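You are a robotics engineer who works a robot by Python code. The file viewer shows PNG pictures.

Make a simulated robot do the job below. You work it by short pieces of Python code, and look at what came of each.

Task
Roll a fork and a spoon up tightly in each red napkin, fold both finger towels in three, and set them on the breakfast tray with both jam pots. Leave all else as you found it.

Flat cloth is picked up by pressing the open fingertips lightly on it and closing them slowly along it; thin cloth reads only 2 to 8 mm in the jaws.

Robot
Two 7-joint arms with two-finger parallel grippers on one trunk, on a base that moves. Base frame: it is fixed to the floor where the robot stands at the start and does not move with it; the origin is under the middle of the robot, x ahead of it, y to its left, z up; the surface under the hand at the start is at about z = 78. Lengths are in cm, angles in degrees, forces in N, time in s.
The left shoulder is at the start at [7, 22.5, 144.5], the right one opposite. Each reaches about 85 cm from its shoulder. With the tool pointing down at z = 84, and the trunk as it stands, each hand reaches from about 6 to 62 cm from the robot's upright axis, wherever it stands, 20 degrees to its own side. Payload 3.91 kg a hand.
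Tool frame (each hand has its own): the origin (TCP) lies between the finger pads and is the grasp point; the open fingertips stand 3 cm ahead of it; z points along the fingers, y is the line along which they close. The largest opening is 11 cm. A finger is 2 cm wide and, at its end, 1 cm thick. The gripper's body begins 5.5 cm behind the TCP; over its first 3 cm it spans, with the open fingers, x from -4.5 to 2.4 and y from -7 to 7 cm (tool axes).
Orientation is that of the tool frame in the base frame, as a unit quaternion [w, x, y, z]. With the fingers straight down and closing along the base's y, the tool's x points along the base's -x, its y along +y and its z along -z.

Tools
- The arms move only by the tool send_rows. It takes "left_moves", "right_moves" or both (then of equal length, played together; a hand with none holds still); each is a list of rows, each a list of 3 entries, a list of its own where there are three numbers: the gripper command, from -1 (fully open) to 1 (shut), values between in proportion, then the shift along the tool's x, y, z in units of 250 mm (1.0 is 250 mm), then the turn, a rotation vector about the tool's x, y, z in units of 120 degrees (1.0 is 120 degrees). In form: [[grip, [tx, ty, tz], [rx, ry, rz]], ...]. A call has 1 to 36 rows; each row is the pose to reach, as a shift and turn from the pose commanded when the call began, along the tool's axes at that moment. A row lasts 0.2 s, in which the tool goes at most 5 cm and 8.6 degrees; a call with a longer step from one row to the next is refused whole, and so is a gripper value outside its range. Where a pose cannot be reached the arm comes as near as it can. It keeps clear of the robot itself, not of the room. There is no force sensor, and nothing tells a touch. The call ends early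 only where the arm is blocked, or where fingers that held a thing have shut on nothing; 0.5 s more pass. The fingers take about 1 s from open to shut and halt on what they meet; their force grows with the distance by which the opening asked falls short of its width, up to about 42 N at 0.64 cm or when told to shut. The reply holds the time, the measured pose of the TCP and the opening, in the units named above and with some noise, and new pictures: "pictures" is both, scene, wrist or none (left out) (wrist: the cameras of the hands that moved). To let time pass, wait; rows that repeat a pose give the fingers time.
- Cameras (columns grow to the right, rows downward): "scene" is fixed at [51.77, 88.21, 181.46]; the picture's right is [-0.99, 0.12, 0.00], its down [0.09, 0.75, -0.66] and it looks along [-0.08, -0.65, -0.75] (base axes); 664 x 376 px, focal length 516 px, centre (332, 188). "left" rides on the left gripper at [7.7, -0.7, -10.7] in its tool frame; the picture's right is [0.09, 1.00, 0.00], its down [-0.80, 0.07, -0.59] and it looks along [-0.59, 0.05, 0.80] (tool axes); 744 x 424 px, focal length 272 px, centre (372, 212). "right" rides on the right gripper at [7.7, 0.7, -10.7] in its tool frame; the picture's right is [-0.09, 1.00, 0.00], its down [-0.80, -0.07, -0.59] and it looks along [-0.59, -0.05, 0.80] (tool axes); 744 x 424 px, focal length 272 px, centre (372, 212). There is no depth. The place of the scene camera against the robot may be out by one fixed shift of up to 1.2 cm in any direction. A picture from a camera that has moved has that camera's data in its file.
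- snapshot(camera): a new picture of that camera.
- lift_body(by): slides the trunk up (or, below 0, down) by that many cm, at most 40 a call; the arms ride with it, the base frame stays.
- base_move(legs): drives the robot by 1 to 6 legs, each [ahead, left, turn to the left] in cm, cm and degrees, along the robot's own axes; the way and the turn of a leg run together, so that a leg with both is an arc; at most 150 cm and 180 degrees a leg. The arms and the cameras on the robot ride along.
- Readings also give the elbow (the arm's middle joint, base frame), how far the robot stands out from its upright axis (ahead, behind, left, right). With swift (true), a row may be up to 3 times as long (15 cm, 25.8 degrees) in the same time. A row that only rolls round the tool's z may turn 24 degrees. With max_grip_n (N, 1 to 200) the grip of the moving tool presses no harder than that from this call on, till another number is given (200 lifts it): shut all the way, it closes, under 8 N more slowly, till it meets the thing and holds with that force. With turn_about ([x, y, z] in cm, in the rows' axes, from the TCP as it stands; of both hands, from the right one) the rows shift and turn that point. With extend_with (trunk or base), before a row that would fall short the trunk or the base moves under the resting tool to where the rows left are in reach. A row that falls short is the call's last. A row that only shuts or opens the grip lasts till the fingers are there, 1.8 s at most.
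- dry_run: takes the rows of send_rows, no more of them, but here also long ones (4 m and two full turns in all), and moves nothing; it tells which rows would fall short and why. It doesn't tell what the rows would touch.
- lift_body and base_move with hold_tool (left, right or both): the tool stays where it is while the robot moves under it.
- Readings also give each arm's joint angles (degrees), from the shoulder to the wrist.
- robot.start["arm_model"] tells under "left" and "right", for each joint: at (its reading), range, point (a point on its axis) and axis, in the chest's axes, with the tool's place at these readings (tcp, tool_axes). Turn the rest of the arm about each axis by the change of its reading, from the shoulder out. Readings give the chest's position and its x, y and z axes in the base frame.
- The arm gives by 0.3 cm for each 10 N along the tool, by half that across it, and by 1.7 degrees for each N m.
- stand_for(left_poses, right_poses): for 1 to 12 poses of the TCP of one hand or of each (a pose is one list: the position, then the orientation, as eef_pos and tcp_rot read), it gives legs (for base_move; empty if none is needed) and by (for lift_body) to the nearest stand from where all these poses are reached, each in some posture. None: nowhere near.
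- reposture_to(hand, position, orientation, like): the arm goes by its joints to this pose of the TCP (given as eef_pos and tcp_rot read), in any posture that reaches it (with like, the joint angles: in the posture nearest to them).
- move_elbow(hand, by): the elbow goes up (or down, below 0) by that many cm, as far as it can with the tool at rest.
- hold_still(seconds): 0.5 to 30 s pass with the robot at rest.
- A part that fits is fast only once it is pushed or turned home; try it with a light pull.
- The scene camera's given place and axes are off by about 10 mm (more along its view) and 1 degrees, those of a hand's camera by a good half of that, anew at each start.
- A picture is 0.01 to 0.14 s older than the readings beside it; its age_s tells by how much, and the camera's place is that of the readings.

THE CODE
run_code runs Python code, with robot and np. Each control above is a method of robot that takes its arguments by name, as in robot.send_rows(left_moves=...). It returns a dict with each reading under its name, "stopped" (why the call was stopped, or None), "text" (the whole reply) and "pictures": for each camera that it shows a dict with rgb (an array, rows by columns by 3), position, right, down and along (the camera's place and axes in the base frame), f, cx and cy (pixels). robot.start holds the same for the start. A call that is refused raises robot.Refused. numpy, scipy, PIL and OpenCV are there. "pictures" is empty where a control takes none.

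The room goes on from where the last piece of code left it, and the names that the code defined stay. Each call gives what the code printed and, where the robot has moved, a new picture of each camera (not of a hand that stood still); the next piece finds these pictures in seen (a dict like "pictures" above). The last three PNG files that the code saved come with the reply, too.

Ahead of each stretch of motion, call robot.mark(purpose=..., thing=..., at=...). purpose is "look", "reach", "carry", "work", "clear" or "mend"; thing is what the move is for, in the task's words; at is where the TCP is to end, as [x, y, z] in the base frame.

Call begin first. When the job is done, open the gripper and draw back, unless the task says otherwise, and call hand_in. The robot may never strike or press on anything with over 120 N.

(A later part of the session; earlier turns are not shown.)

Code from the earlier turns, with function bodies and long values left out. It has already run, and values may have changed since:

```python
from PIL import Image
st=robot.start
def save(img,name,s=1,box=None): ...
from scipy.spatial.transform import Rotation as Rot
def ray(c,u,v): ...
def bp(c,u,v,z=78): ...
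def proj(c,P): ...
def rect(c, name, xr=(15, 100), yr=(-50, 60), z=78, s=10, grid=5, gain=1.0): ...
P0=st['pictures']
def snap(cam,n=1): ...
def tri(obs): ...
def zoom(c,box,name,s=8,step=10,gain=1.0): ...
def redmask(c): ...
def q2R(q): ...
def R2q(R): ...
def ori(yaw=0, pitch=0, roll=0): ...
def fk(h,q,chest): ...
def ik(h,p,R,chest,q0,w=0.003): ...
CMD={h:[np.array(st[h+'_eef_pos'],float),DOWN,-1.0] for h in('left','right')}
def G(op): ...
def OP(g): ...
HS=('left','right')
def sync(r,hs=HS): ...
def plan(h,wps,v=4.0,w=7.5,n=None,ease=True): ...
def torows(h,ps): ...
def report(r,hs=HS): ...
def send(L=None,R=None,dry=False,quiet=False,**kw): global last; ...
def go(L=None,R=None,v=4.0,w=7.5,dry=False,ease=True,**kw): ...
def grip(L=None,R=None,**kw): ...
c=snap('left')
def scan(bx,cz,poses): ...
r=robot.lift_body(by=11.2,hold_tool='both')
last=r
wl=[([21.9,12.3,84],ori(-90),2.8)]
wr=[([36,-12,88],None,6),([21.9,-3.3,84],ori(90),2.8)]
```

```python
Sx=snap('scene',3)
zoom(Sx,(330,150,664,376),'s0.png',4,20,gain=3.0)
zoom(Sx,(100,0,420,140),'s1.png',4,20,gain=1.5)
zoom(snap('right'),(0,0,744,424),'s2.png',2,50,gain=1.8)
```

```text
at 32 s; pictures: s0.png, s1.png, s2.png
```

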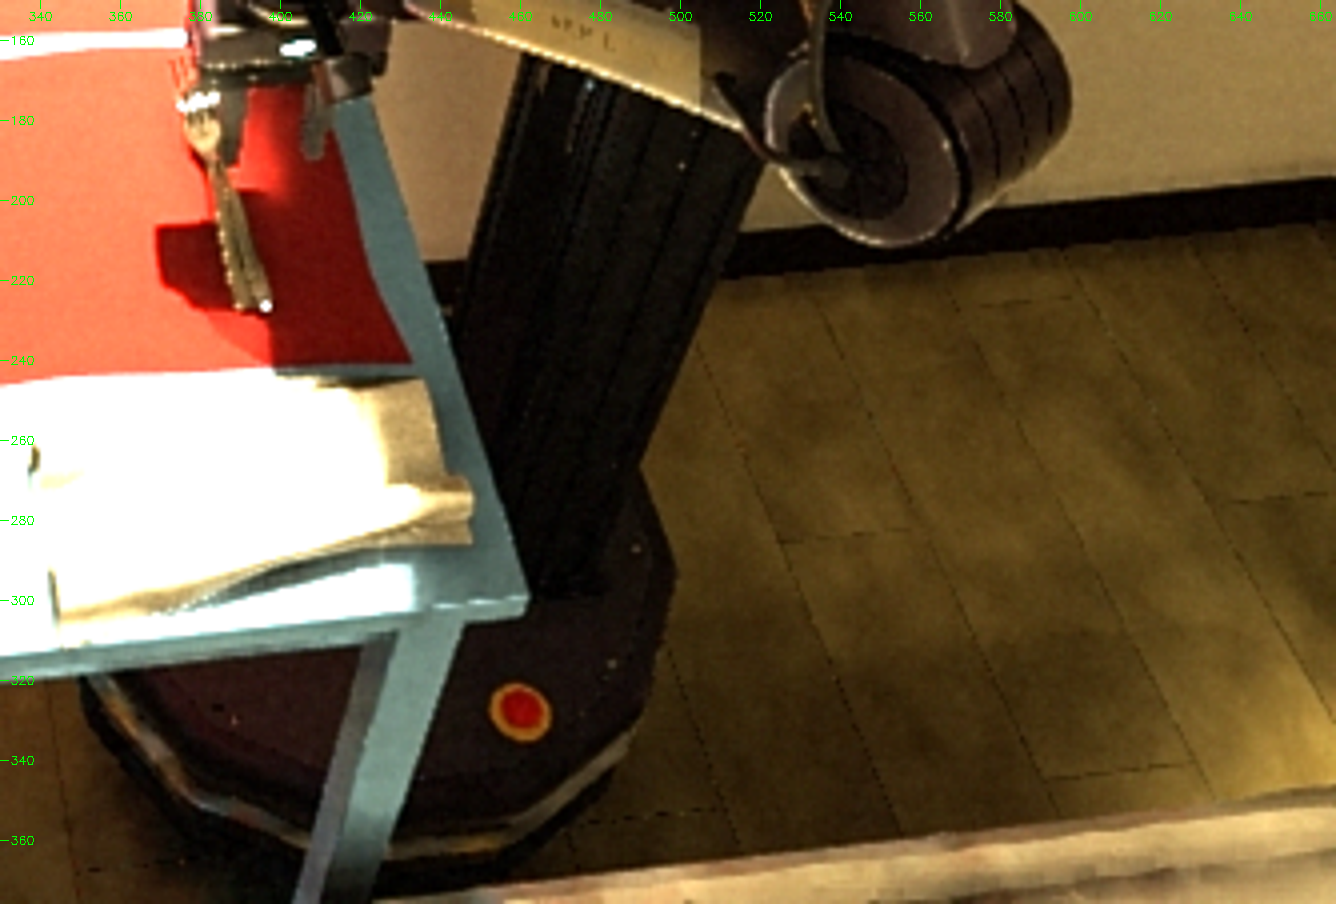

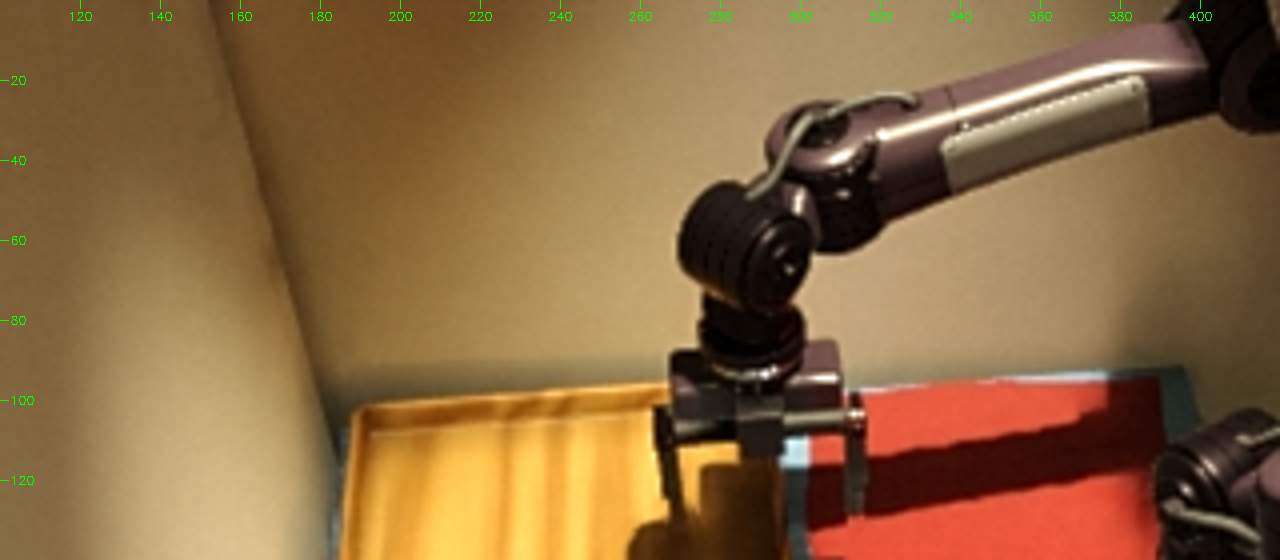

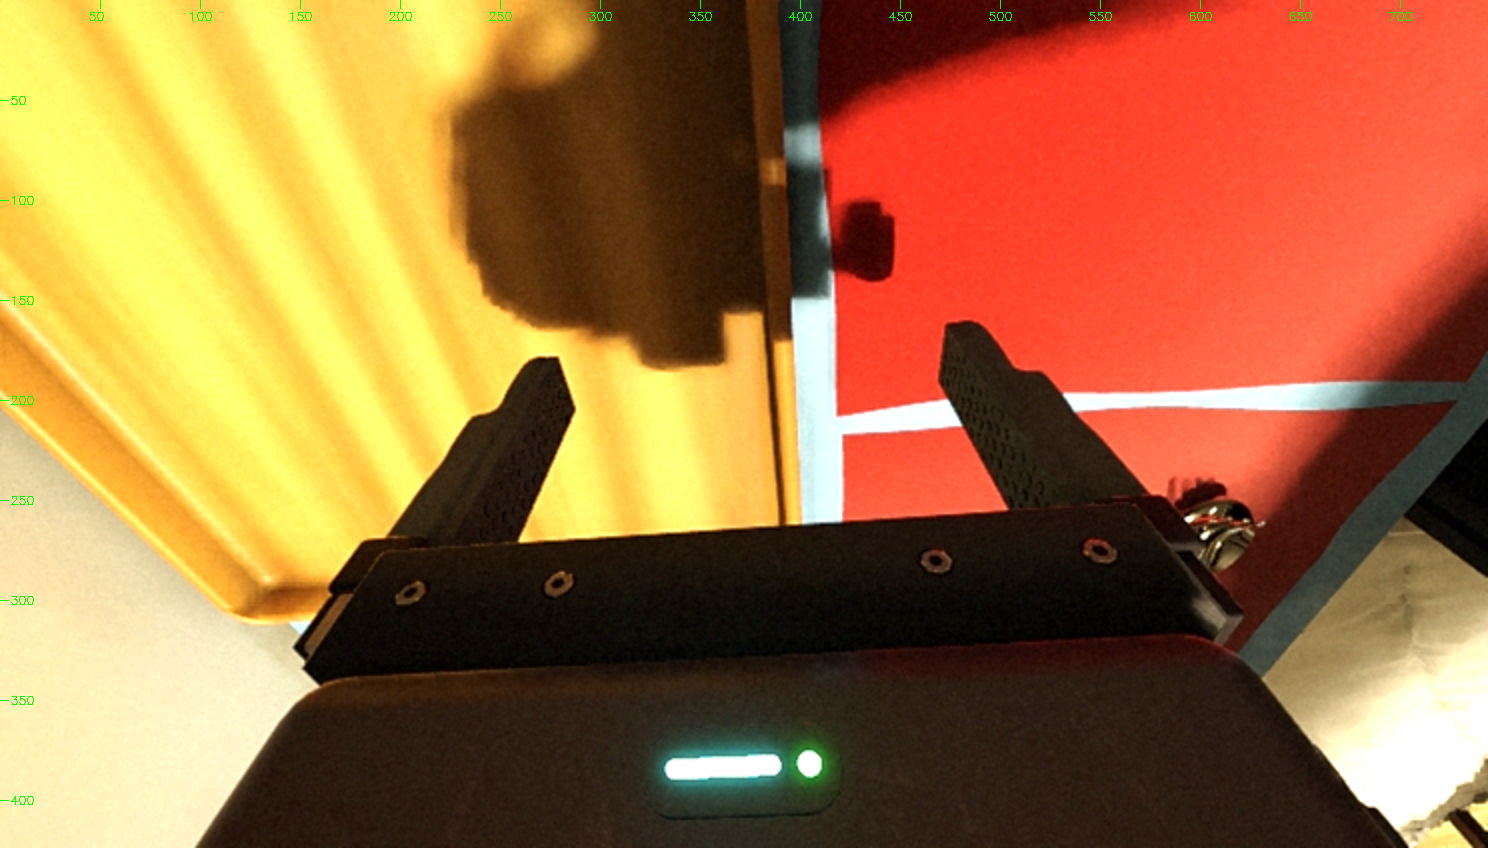

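```python
for p in ((512,219),(660,205.5),(590,211)): print('wall foot',np.round(bp(Sx,*p,0),1))
print('corner',np.round(tri([(Sx,153,0),(Sx,180,95)])[0],1), [np.round(bp(Sx,180,95,z),1) for z in (78,80,82,84)], [np.round(bp(Sx,153,0,z),1) for z in (105,108,110,115)])
print('leg',[np.round(bp(Sx,*p,75),1) for p in ((429,308),(446,306),(421,309))])
print('base',[np.round(bp(Sx,*p,12),1) for p in ((435,365),(351,325),(497,300))])
print('table corners',np.round(bp(Sx,462,300),1),np.round(bp(Sx,395,91.5),1))
print('bed',[np.round(bp(Sx,560,358,z),1) for z in (40,50,60)])
```

```text
wall foot [-44.  -42.3   0. ]
wall foot [-113.4  -42.     0. ]
wall foot [-80.4 -42.6   0. ]
corner [ 51.8  88.2 181.5] [array([ 84.4, -46.3,  78. ]), array([ 83.8, -43.7,  80. ]), array([ 83.1, -41.1,  82. ]), array([ 82.5, -38.5,  84. ])] [array([ 87. , -56.2, 105. ]), array([ 85.6, -50.5, 108. ]), array([ 84.7, -46.8, 110. ]), array([ 82.4, -37.3, 115. ])]
leg [array([23.2, 34.2, 75. ]), array([19.2, 34.1, 75. ]), array([25.1, 34.2, 75. ])]
base [array([ 9.3, 23.1, 12. ]), array([35.3,  5.5, 12. ]), array([-19.3,   1.9,  12. ])]
table corners [16.2 34.6 78. ] [ 16.5 -40.2  78. ]
bed [array([-19.2,  36. ,  40. ]), array([-14.2,  39.7,  50. ]), array([-9.2, 43.4, 60. ])]
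at 32 s; pictures: none, as the robot has not moved
```

```python
robot.mark(purpose='reach',thing='red napkin',at=[21.9,12.3,84])
r=robot.base_move(legs=[[-4,5,0]]); last=r; sync(r); report(r)
wl=[([21.9,12.3,84],ori(-90),2.8)]
wr=[([33,-8,88],None,6),([21.9,-3.3,84],ori(90),2.8)]
d=go(L=wl,R=wr,dry=True)
if 'every' in d['text']: 
    go(L=wl,R=wr)
    a=rect(snap('left'),None,(14,36),(-12,22),z=78.1,s=25,grid=2,gain=2.0); b=rect(snap('right'),None,(14,36),(-12,22),z=78.1,s=25,grid=2,gain=2.0)
    Image.fromarray(np.vstack([a,b])).save('r0.png')
```

```text
left pos [22.51, 12.96, 88.89] err [0. 0. 0.] [0. 0. 0.] open 3.96 q [-21, 32, -52, 112, -2, -75, -29] elb [4.7, 42.0, 119.4]
right pos [46.9, -12.75, 88.09] err [0. 0. 0.] [0. 0. 0.] open 11.0 q [-3, 6, -6, 86, -35, -80, -49] elb [13.5, -20.4, 114.4]
t 34.0 chest [6.14, 5.3, 144.33] base [5.9, 4.99, 0.0]
dry 8 every row is in reach
left pos [22.0, 12.12, 84.01] err [ 0.1  -0.18  0.01] [0.3 0.2 0.2] open 2.75 q [-18, 29, -56, 102, -1, -69, -29] elb [5.9, 40.5, 118.2]
right pos [21.86, -3.37, 84.06] err [-0.04 -0.07  0.06] [ 0.2  0.3 -0.2] open 2.75 q [-19, 31, -54, 103, -3, -67, -27] elb [5.4, -31.3, 118.8]
t 36.8 chest [6.22, 5.01, 144.33] base [5.92, 4.96, 0.0]
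at 37 s; pictures: scene, right, left, r0.png
```

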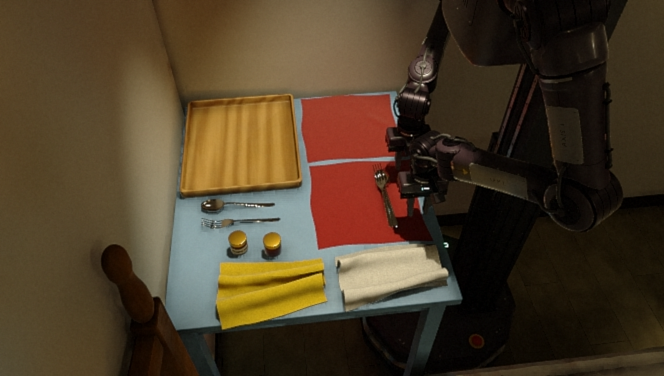

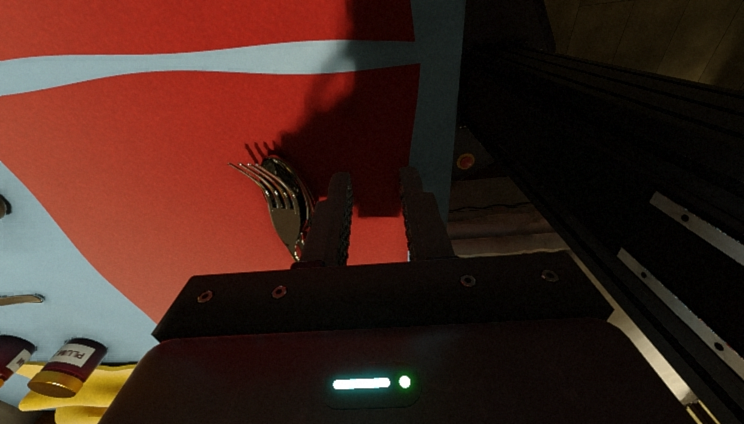

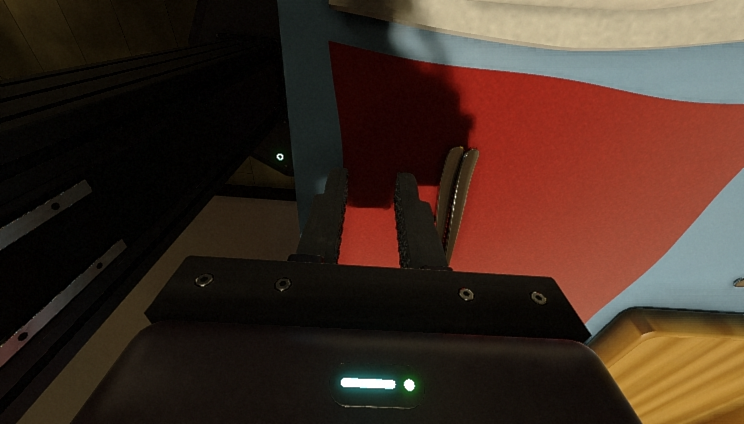

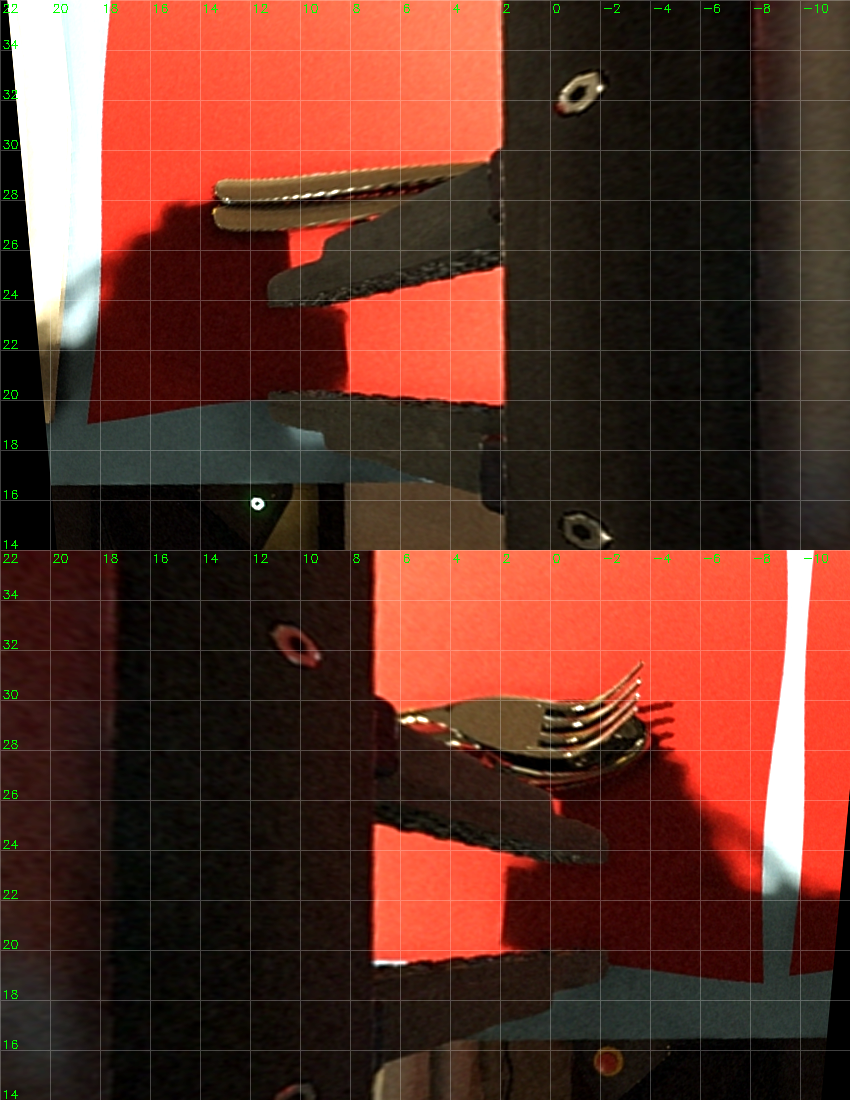

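```python
robot.mark(purpose='reach',thing='red napkin',at=[21.8,12.3,80.8])
go(L=[([21.8,12.3,82],None,None),([21.8,12.3,80.8],None,None,0.8)],R=[([21.25,-3.3,82],None,None),([21.25,-3.3,80.8],None,None,0.8)],v=2)
```

```text
left pos [21.88, 12.09, 81.12] err [ 0.08 -0.21  0.32] [0.2 0.2 0.2] open 2.75 q [-16, 27, -57, 95, 0, -64, -29] elb [6.5, 39.5, 117.6]
right pos [21.31, -3.36, 81.12] err [ 0.06 -0.06  0.32] [ 0.   0.2 -0.2] open 2.75 q [-17, 29, -56, 96, -2, -63, -28] elb [6.1, -30.6, 118.2]
t 37.8 chest [6.13, 5.02, 144.37] base [5.92, 4.96, 0.0]
at 38 s; pictures: scene, right, left
```

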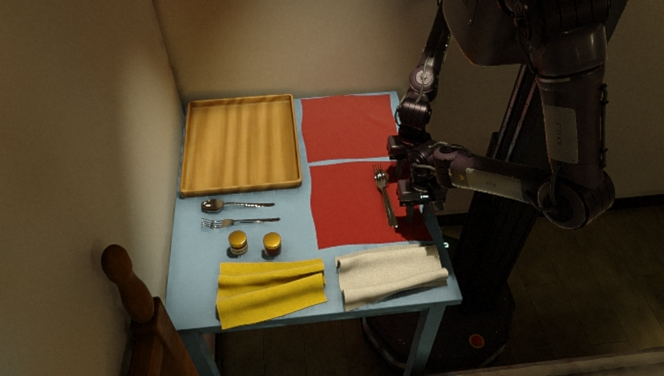

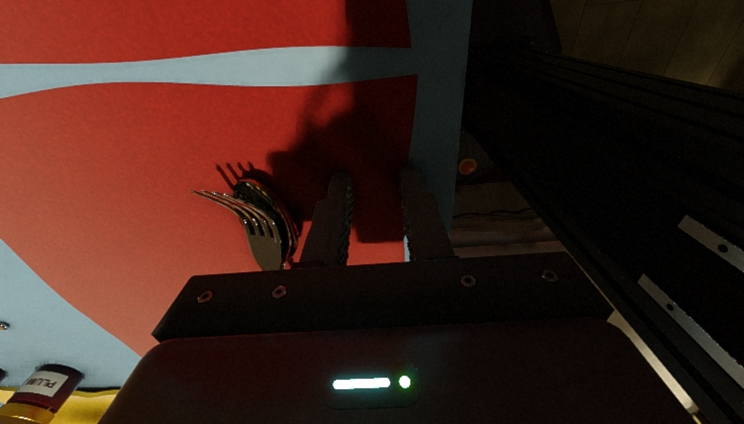

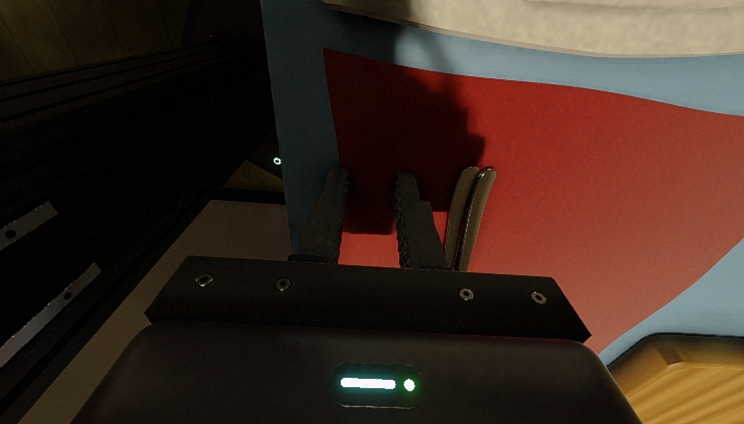

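```python
def closing(h,o1,n,dp=(0,0,0),R=None):
    p,R0,g=CMD[h]; out=[]
    for i in range(1,n+1):
        s=i/n
        Ri=R0 if R is None else R0*Rot.from_rotvec((R0.inv()*R).as_rotvec()*s)
        out.append((p+np.array(dp)*s,Ri,g+(G(o1)-g)*s))
    return out
def look(g=2.0,box=(150,20,600,300),s=2,name='w.png',hs=HS):
    ims=[]
    for h in hs:
        c=snap(h,2); a=(255*np.clip((c['rgb']/255.0)*1.0,0,1)**(1/g)).astype(np.uint8)
        a=np.array(Image.fromarray(a).crop(box).resize((int((box[2]-box[0])*s),int((box[3]-box[1])*s)),Image.BICUBIC)); ims.append(a)
    Image.fromarray(np.vstack(ims)).save(name)
robot.mark(purpose='work',thing='red napkin',at=[21.8,12.3,80.95])
a=closing('left',0,6,(0,0,0.15)); b=closing('right',0,6,(0,0,0.15))
send(a+[a[-1]]*2,b+[b[-1]]*2,max_grip_n=20)
look(1.7)
```

```text
left pos [21.89, 12.0, 81.13] err [ 0.09 -0.3   0.18] [-0.2 -0.  -0. ] open 0.0 q [-16, 27, -57, 95, -1, -64, -29] elb [6.5, 39.6, 117.6]
right pos [21.24, -3.34, 81.13] err [-0.01 -0.04  0.18] [ 0.1  0.1 -0.2] open 0.0 q [-17, 29, -56, 97, -2, -63, -28] elb [6.1, -30.7, 118.2]
t 42.9 chest [6.18, 4.99, 144.33] base [5.92, 4.96, 0.0]
at 43 s; pictures: scene, right, left, w.png
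```

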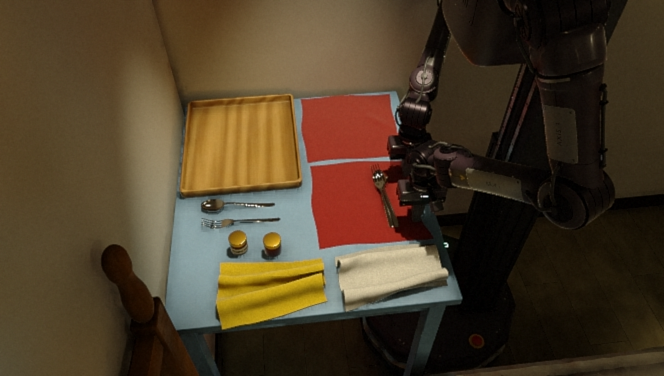

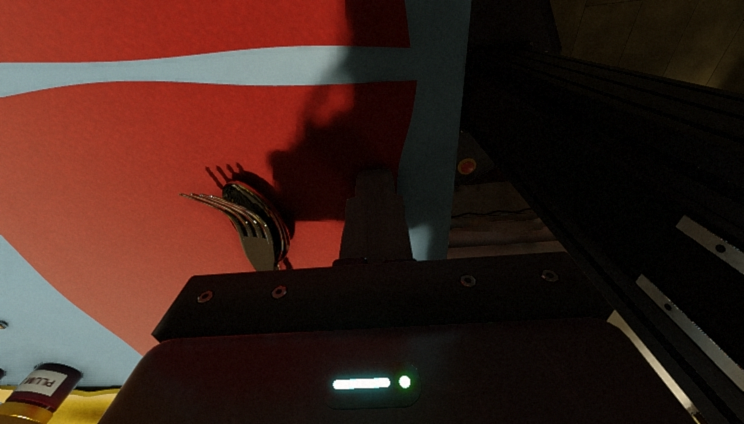

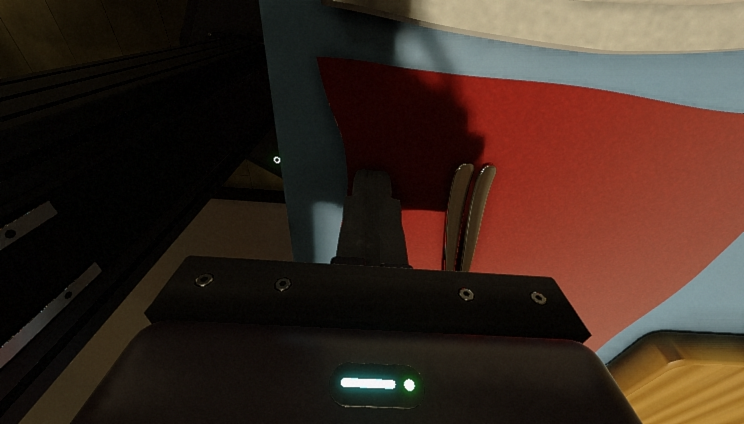

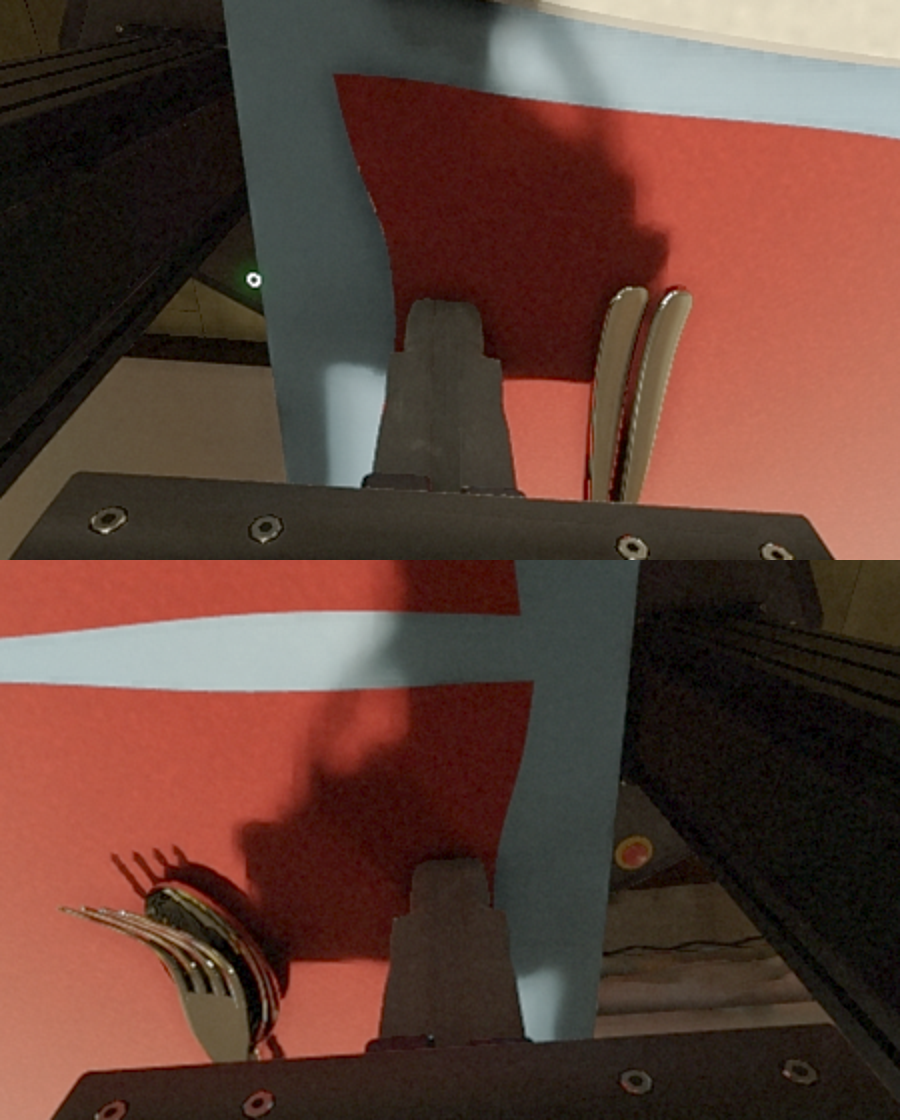

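```python
YAW={'left':-90,'right':90}
def tip(h,x,y,z,th,o,which='mid'):
    """pose with the fingertips' middle (or front/rear inner corner) at x,z; th = pitch"""
    t=np.radians(th); d=np.array([-np.sin(t),0,-np.cos(t)]); n=np.array([np.cos(t),0,-np.sin(t)])
    k={'mid':0,'front':1,'rear':-1}[which]
    return (np.array([x,y,z])-3*d-k*o/2*n,ori(YAW[h],th),o)
yl,yr=12.3,-3.3
for th in (-25,-35,-45):
    go(L=[tip('left',15.3,yl,78.2,0,3),tip('left',16.5,yl,78.4,th,3.6)],R=[tip('right',15.3,yr,78.2,0,3),tip('right',16.5,yr,78.4,th,3.6)],dry=True)
    c=np.array(last['chest position'])
    p,R,_=tip('right',16.5,yr,78.4,th,3.6); q,e=ik('right',p,R,c,last['right_joint angles'],0.01); print(np.round(q),e,np.round(fk('right',q,c)[2][3],1))
```

```text
dry 8 every row is in reach
[-25.  26. -76.  88.  54. -34. -55.] 0.030256858569650665 [  1.5 -29.  119. ]
dry 10 every row is in reach
[-29.  22. -75.  80.  61. -20. -56.] 0.02921130014379386 [ -0.3 -26.9 119. ]
dry 12 left hand would fall short: row 11, 12 (row 11: the arm would meet the robot's body; short by 0.2 cm and 8.0 degrees; no clear posture reaches the last pose from here; it does with the base -10.0 cm ahead and 0.0 to the left; it does with the tool turned by [-11.0, 0.0, -11.0] degrees about the base axes; with extend_with the robot looks for a place from which the rows are in reach)
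right hand would fall short: row 11, 12 (row 11: the arm would meet the robot's body; short by 0.1 cm and 5.0 degrees; no clear posture reaches the last pose from here; it does with the base 7.1 cm ahead and 7.1 to the left; it does with the tool turned by [0.0, 15.0, 0.0] degrees about the base axes; with extend_with the robot looks for a place from which the rows are in reach)
[-29.  16. -75.  68.  67.  -7. -52.] 0.03442108205040737 [ -1.1 -24.1 118.6]
at 43 s; pictures: scene
```

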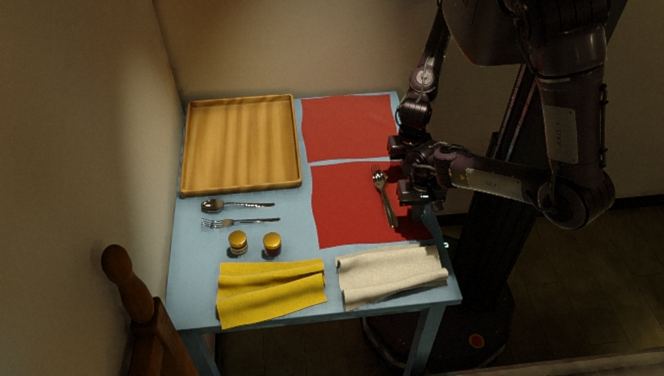

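```python
robot.mark(purpose='mend',thing='red napkin',at=[15.2,yl,81])
go(L=[([21.6,yl,81.8],None,None)],R=[([21.0,yr,81.8],None,None)],v=1.5,ease=False,quiet=True)
grip(L=3.4,R=3.4,quiet=True,max_grip_n=200)
robot.mark(purpose='work',thing='red napkin',at=[15.2,yl,81])
wl=[tip('left',23.0,yl,77.9,-5,3.4,'front')+(0.7,)]; wr=[tip('right',22.4,yr,77.9,-5,3.4,'front')+(0.7,)]
go(L=wl,R=wr,ease=False)
wl=[tip('left',17.0,yl,77.9,-8,3.4,'front')]; wr=[tip('right',16.9,yr,77.9,-8,3.4,'front')]
go(L=wl,R=wr,v=1.0)
look(1.7)
```

```text
left pos [21.28, 12.04, 81.21] err [ 0.23 -0.26  0.47] [0.  0.3 0. ] open 3.37 q [-13, 30, -67, 96, 10, -61, -29] elb [8.0, 41.0, 118.0]
right pos [20.52, -3.37, 81.19] err [ 0.07 -0.07  0.45] [ 0.   0.5 -0.1] open 3.38 q [-14, 32, -67, 97, 10, -60, -28] elb [7.6, -32.0, 118.7]
t 45.3 chest [6.14, 4.99, 144.4] base [5.92, 4.96, 0.0]
left pos [15.11, 12.16, 80.73] err [ 0.21 -0.14  0.1 ] [ 0.1 -0.2  0.2] open 3.44 q [-11, 32, -84, 94, 30, -57, -32] elb [8.2, 41.7, 118.3]
right pos [14.79, -3.41, 80.74] err [-0.01 -0.11  0.11] [-0.   0.4  0.1] open 3.4 q [-13, 34, -82, 96, 29, -56, -32] elb [7.7, -32.6, 118.9]
t 47.3 chest [6.2, 5.02, 144.33] base [5.91, 4.97, 0.0]
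at 47 s; pictures: scene, right, left, w.png
```

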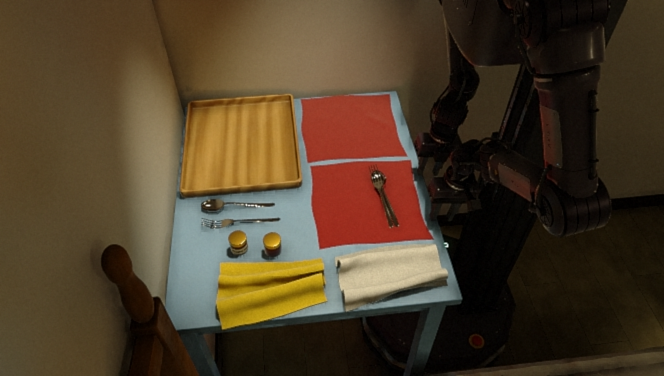

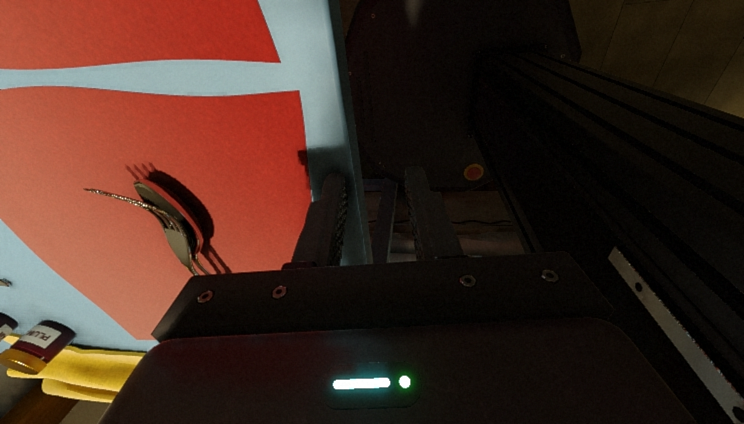

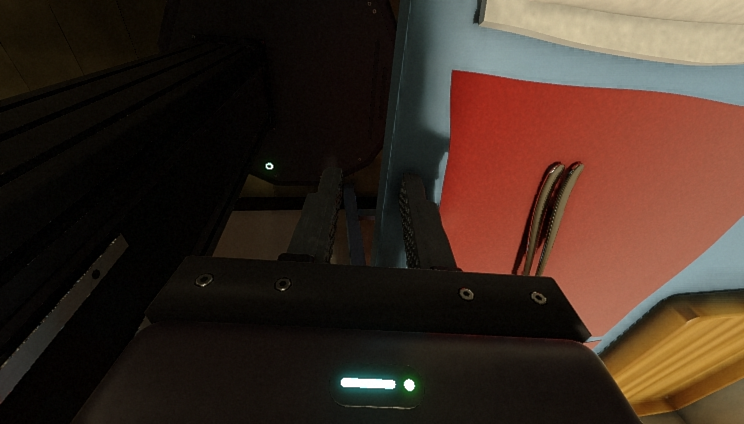

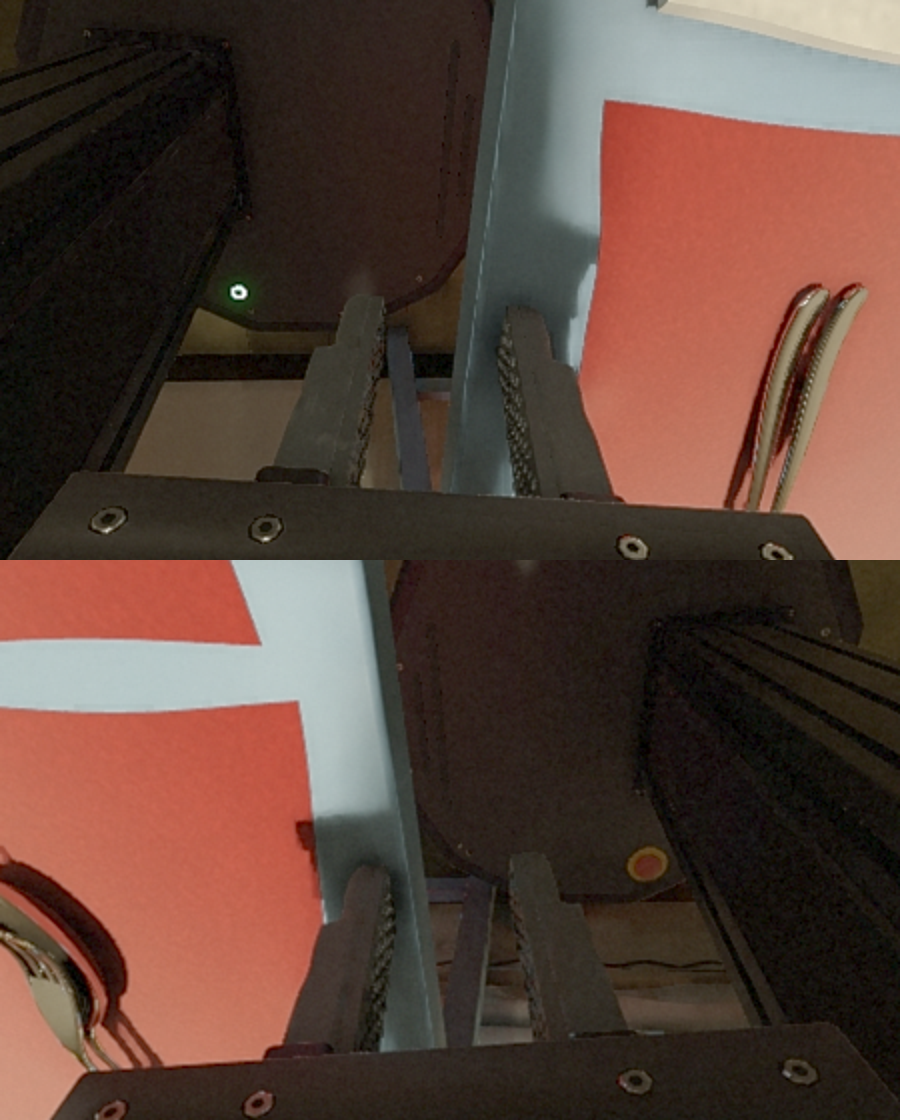

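```python
def two(xr=(12,36),yr=(-12,22),z=78.1,s=25,gain=1.6,name='r0.png'):
    a=rect(snap('left'),None,xr,yr,z=z,s=s,grid=2,gain=gain); b=rect(snap('right'),None,xr,yr,z=z,s=s,grid=2,gain=gain)
    Image.fromarray(np.vstack([a,b])).save(name)
two()
```

```text
at 47 s; pictures: r0.png
```

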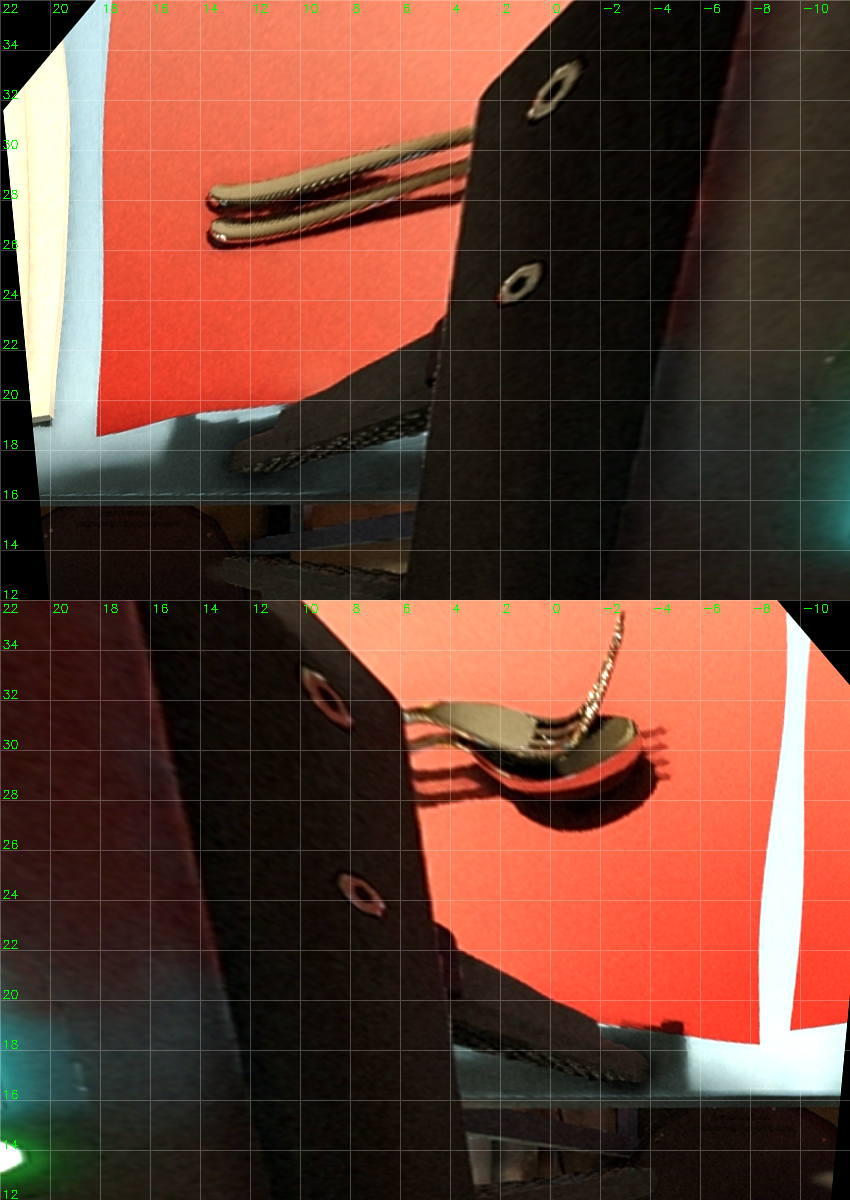

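```python
robot.mark(purpose='mend',thing='red napkin',at=[20.4,yl,81])
wl=[tip('left',17.6,yl,79.2,-4,3.4,'front'),tip('left',22.1,yl,79.2,1.5,3.4,'front'),tip('left',22.1,yl,77.93,1.5,3.4,'front')+(0.8,)]
wr=[tip('right',17.6,yr,79.2,-4,3.4,'front'),tip('right',21.5,yr,79.2,1.5,3.4,'front'),tip('right',21.5,yr,77.93,1.5,3.4,'front')+(0.8,)]
go(L=wl,R=wr,v=2.5)
robot.mark(purpose='work',thing='red napkin',at=[14.8,yl,81])
wl=[tip('left',16.5,yl,77.93,0,3.4,'front')]; wr=[tip('right',16.5,yr,77.93,0,3.4,'front')]
go(L=wl,R=wr,v=1.0)
look(1.7)
```

```text
left pos [20.56, 12.11, 81.18] err [ 0.08 -0.19  0.21] [ 0.1 -0.1  0.2] open 3.4 q [-17, 27, -57, 96, -1, -65, -28] elb [5.9, 39.7, 117.8]
right pos [19.87, -3.33, 81.18] err [-0.01 -0.03  0.21] [-0.   0.1 -0.2] open 3.38 q [-18, 29, -56, 97, -3, -64, -27] elb [5.6, -30.7, 118.4]
t 48.7 chest [6.16, 5.01, 144.36] base [5.92, 4.96, 0.0]
left pos [15.02, 12.01, 81.11] err [ 0.22 -0.29  0.18] [-0.1 -0.2 -0. ] open 3.42 q [-17, 31, -70, 97, 12, -61, -28] elb [6.2, 41.6, 118.7]
right pos [14.89, -3.3, 81.12] err [0.09 0.   0.19] [ 0.2  0.2 -0.2] open 3.4 q [-18, 33, -68, 98, 10, -60, -27] elb [5.8, -32.4, 119.3]
t 50.5 chest [6.18, 5.0, 144.33] base [5.92, 4.96, 0.0]
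at 51 s; pictures: scene, right, left, w.png
```

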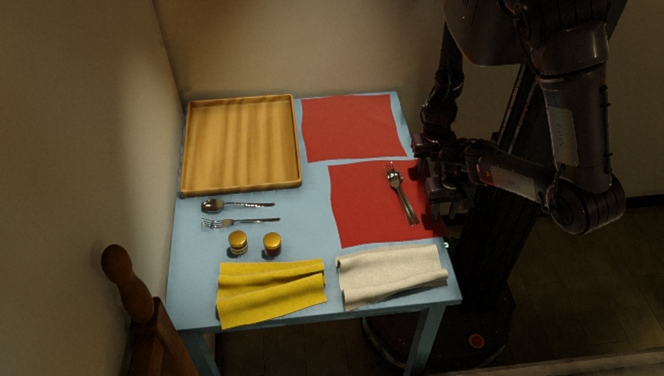

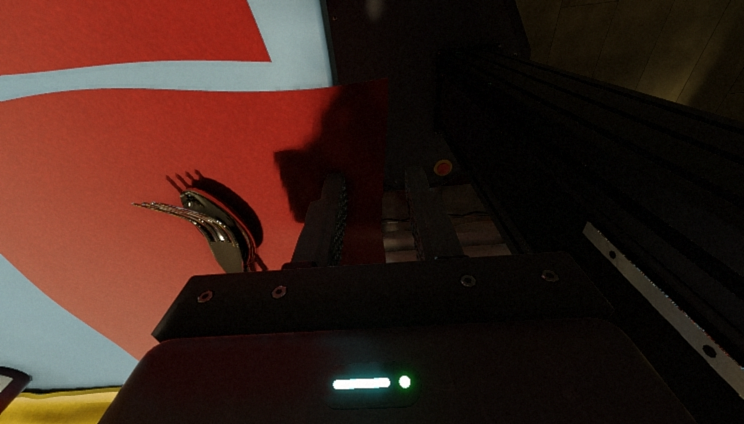

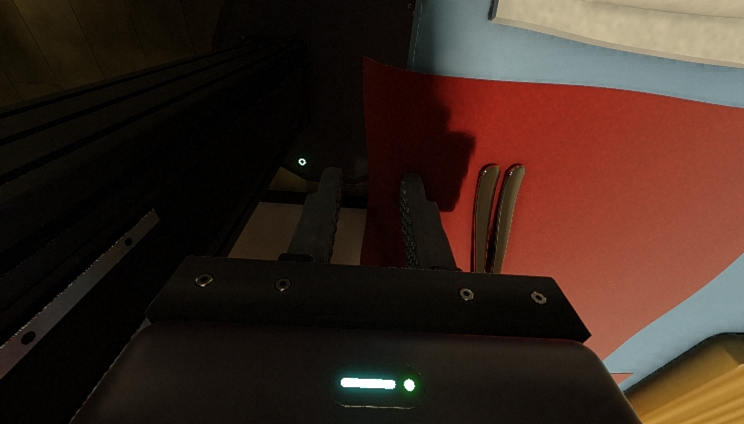

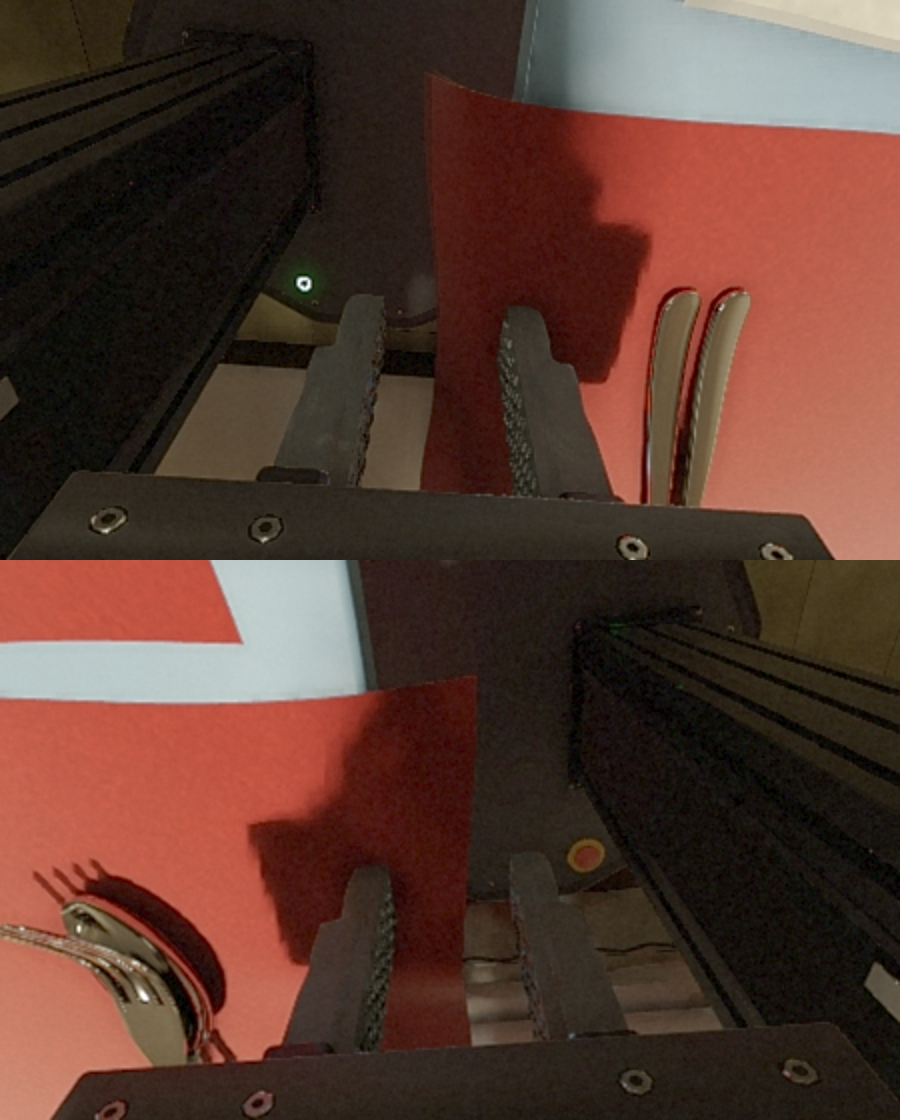

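```python
robot.mark(purpose='reach',thing='red napkin',at=[14.5,yl,80.8])
go(L=[tip('left',15.8,yl,77.95,-35,4.2)],R=[tip('right',15.85,yr,77.95,-35,4.2)],v=2,quiet=True)
look(1.7,name='w0.png')
robot.mark(purpose='work',thing='red napkin',at=[14.5,yl,80.8])
a=closing('left',0,5,(0.3,0,0.45)); b=closing('right',0,5,(0.35,0,0.45))
send(a+[a[-1]],b+[b[-1]],max_grip_n=20)
look(1.7)
```

```text
left pos [14.49, 12.12, 80.87] err [ 0.11 -0.18  0.01] [ 0.3  2.6 -0.1] open 0.32 q [2, 20, -121, 76, 74, -52, -33] elb [12.9, 36.0, 115.5]
right pos [14.6, -3.43, 80.9] err [ 0.12 -0.13  0.04] [ 0.3  2.1 -0.1] open 0.0 q [-7, 24, -107, 78, 71, -41, -39] elb [9.0, -28.1, 116.5]
t 56.1 chest [6.14, 5.0, 144.34] base [5.92, 4.96, 0.0]
at 56 s; pictures: scene, right, left, w0.png, w.png
```

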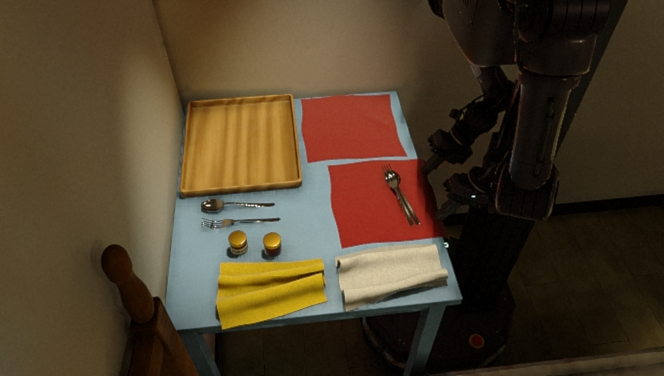

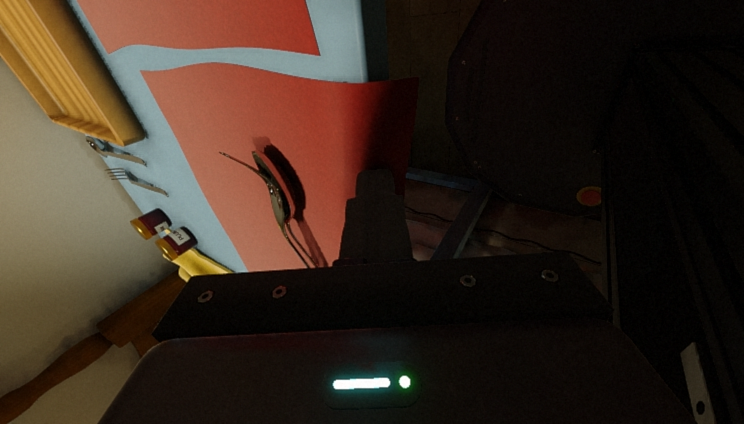

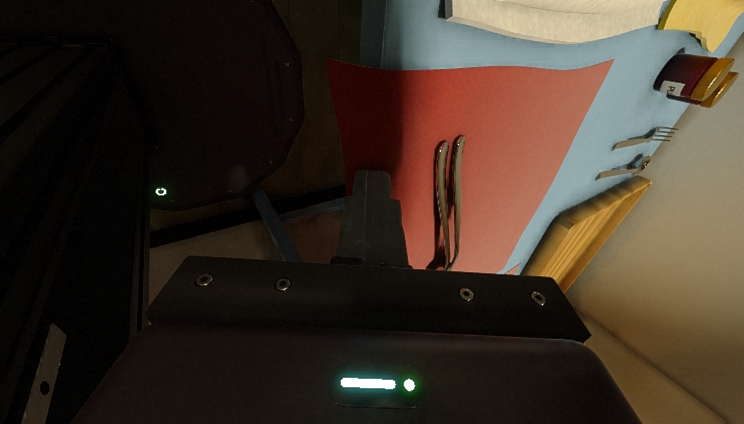

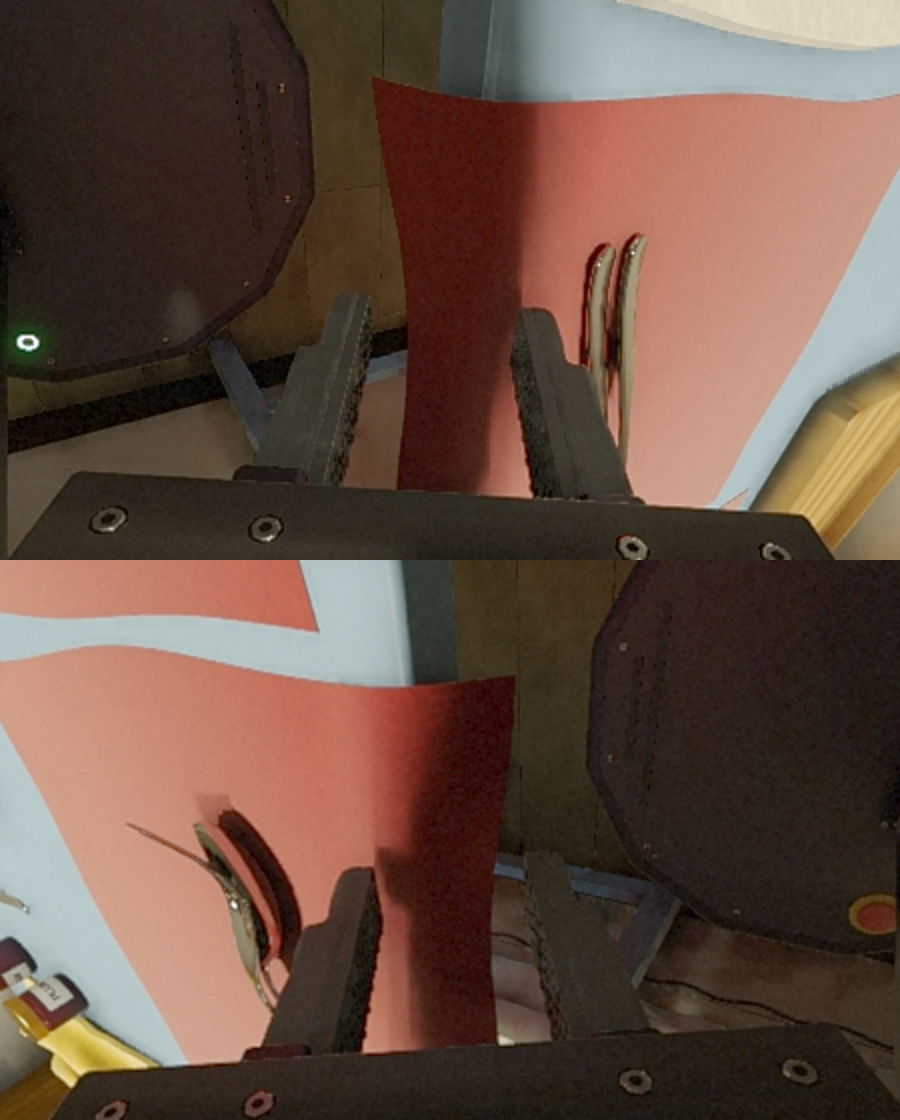

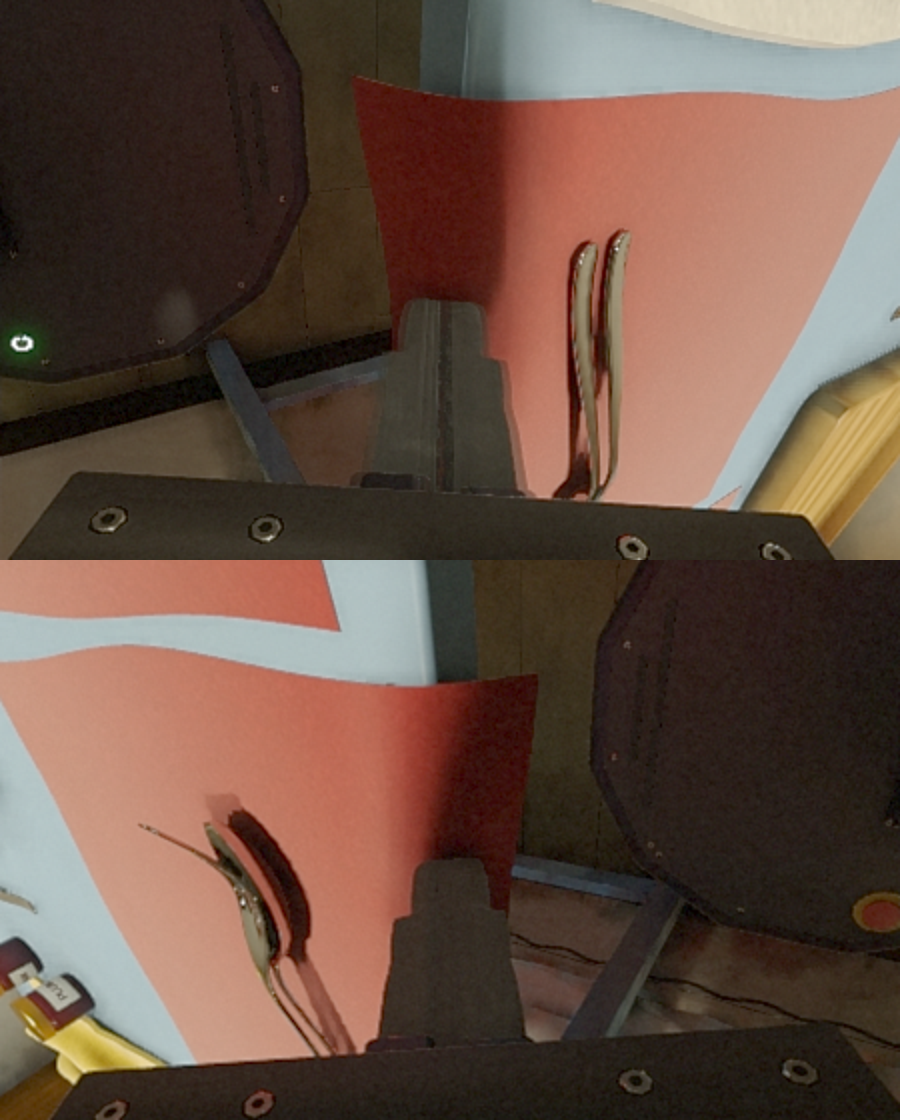

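```python
Lt=snap('left',2);Rt=snap('right',2)
def campose(h,p,R):
    m={'left':([7.7,-0.7,-10.7],[0.09,1,0],[-0.8,0.07,-0.59],[-0.59,0.05,0.8]),'right':([7.7,0.7,-10.7],[-0.09,1,0],[-0.8,-0.07,-0.59],[-0.59,-0.05,0.8])}
    c0=P0[h]; R0_=q2R(st[h+'_tcp_rot']); p0=np.array(st[h+'_eef_pos']); D=R*R0_.inv()
    return dict(position=p+D.apply(c0['position']-p0),right=D.apply(c0['right']),down=D.apply(c0['down']),along=D.apply(c0['along']),f=c0['f'],cx=372.,cy=212.)
Lu=campose('left',np.array([15.02,12.01,81.11]),ori(-90)); Ru=campose('right',np.array([14.89,-3.3,81.12]),ori(90))
print(tri([(Lu,364,56.5),(Lt,327,58)]),tri([(Ru,387.5,78),(Rt,419,77.5)]))
# edge near the fingers: intersect the two viewing planes
def edge(c1,a1,b1,c2,a2,b2,y):
    A=[];B=[]
    for c,a,b in ((c1,a1,b1),(c2,a2,b2)):
        n=np.cross(ray(c,*a),ray(c,*b)); A.append([n[0],n[2]]); B.append(n@c['position']-n[1]*y)
    return np.linalg.solve(A,B)
print(edge(Lu,(367,150),(368,200),Lt,(342,150),(346,195),12), edge(Ru,(384,150),(383,200),Rt,(409,150),(405,195),-3.3))
r=robot.hold_still(seconds=0.5); report(r)
```

```text
(array([14.1871053 , 18.00130319, 76.36617239]), [array([ 0. , -0.5]), array([-0. ,  0.6])]) (array([13.66946941, -8.54021438, 77.81321512]), [array([-0.3, -2.5]), array([-0.1,  2.8])])
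[14.83296039 77.16989504] [14.19732964 78.2254451 ]
left pos [14.49, 12.1, 80.86] err [ 0.11 -0.2   0.  ] [ 0.3  2.6 -0.1] open 0.0 q [2, 20, -121, 76, 74, -52, -33] elb [12.9, 36.0, 115.5]
right pos [14.55, -3.42, 80.89] err [ 0.07 -0.12  0.03] [ 0.3  2.1 -0.1] open 0.0 q [-7, 24, -107, 78, 71, -41, -39] elb [8.9, -28.0, 116.5]
t 56.7 chest [6.13, 5.0, 144.34] base [5.92, 4.96, 0.0]
at 57 s; pictures: scene
```

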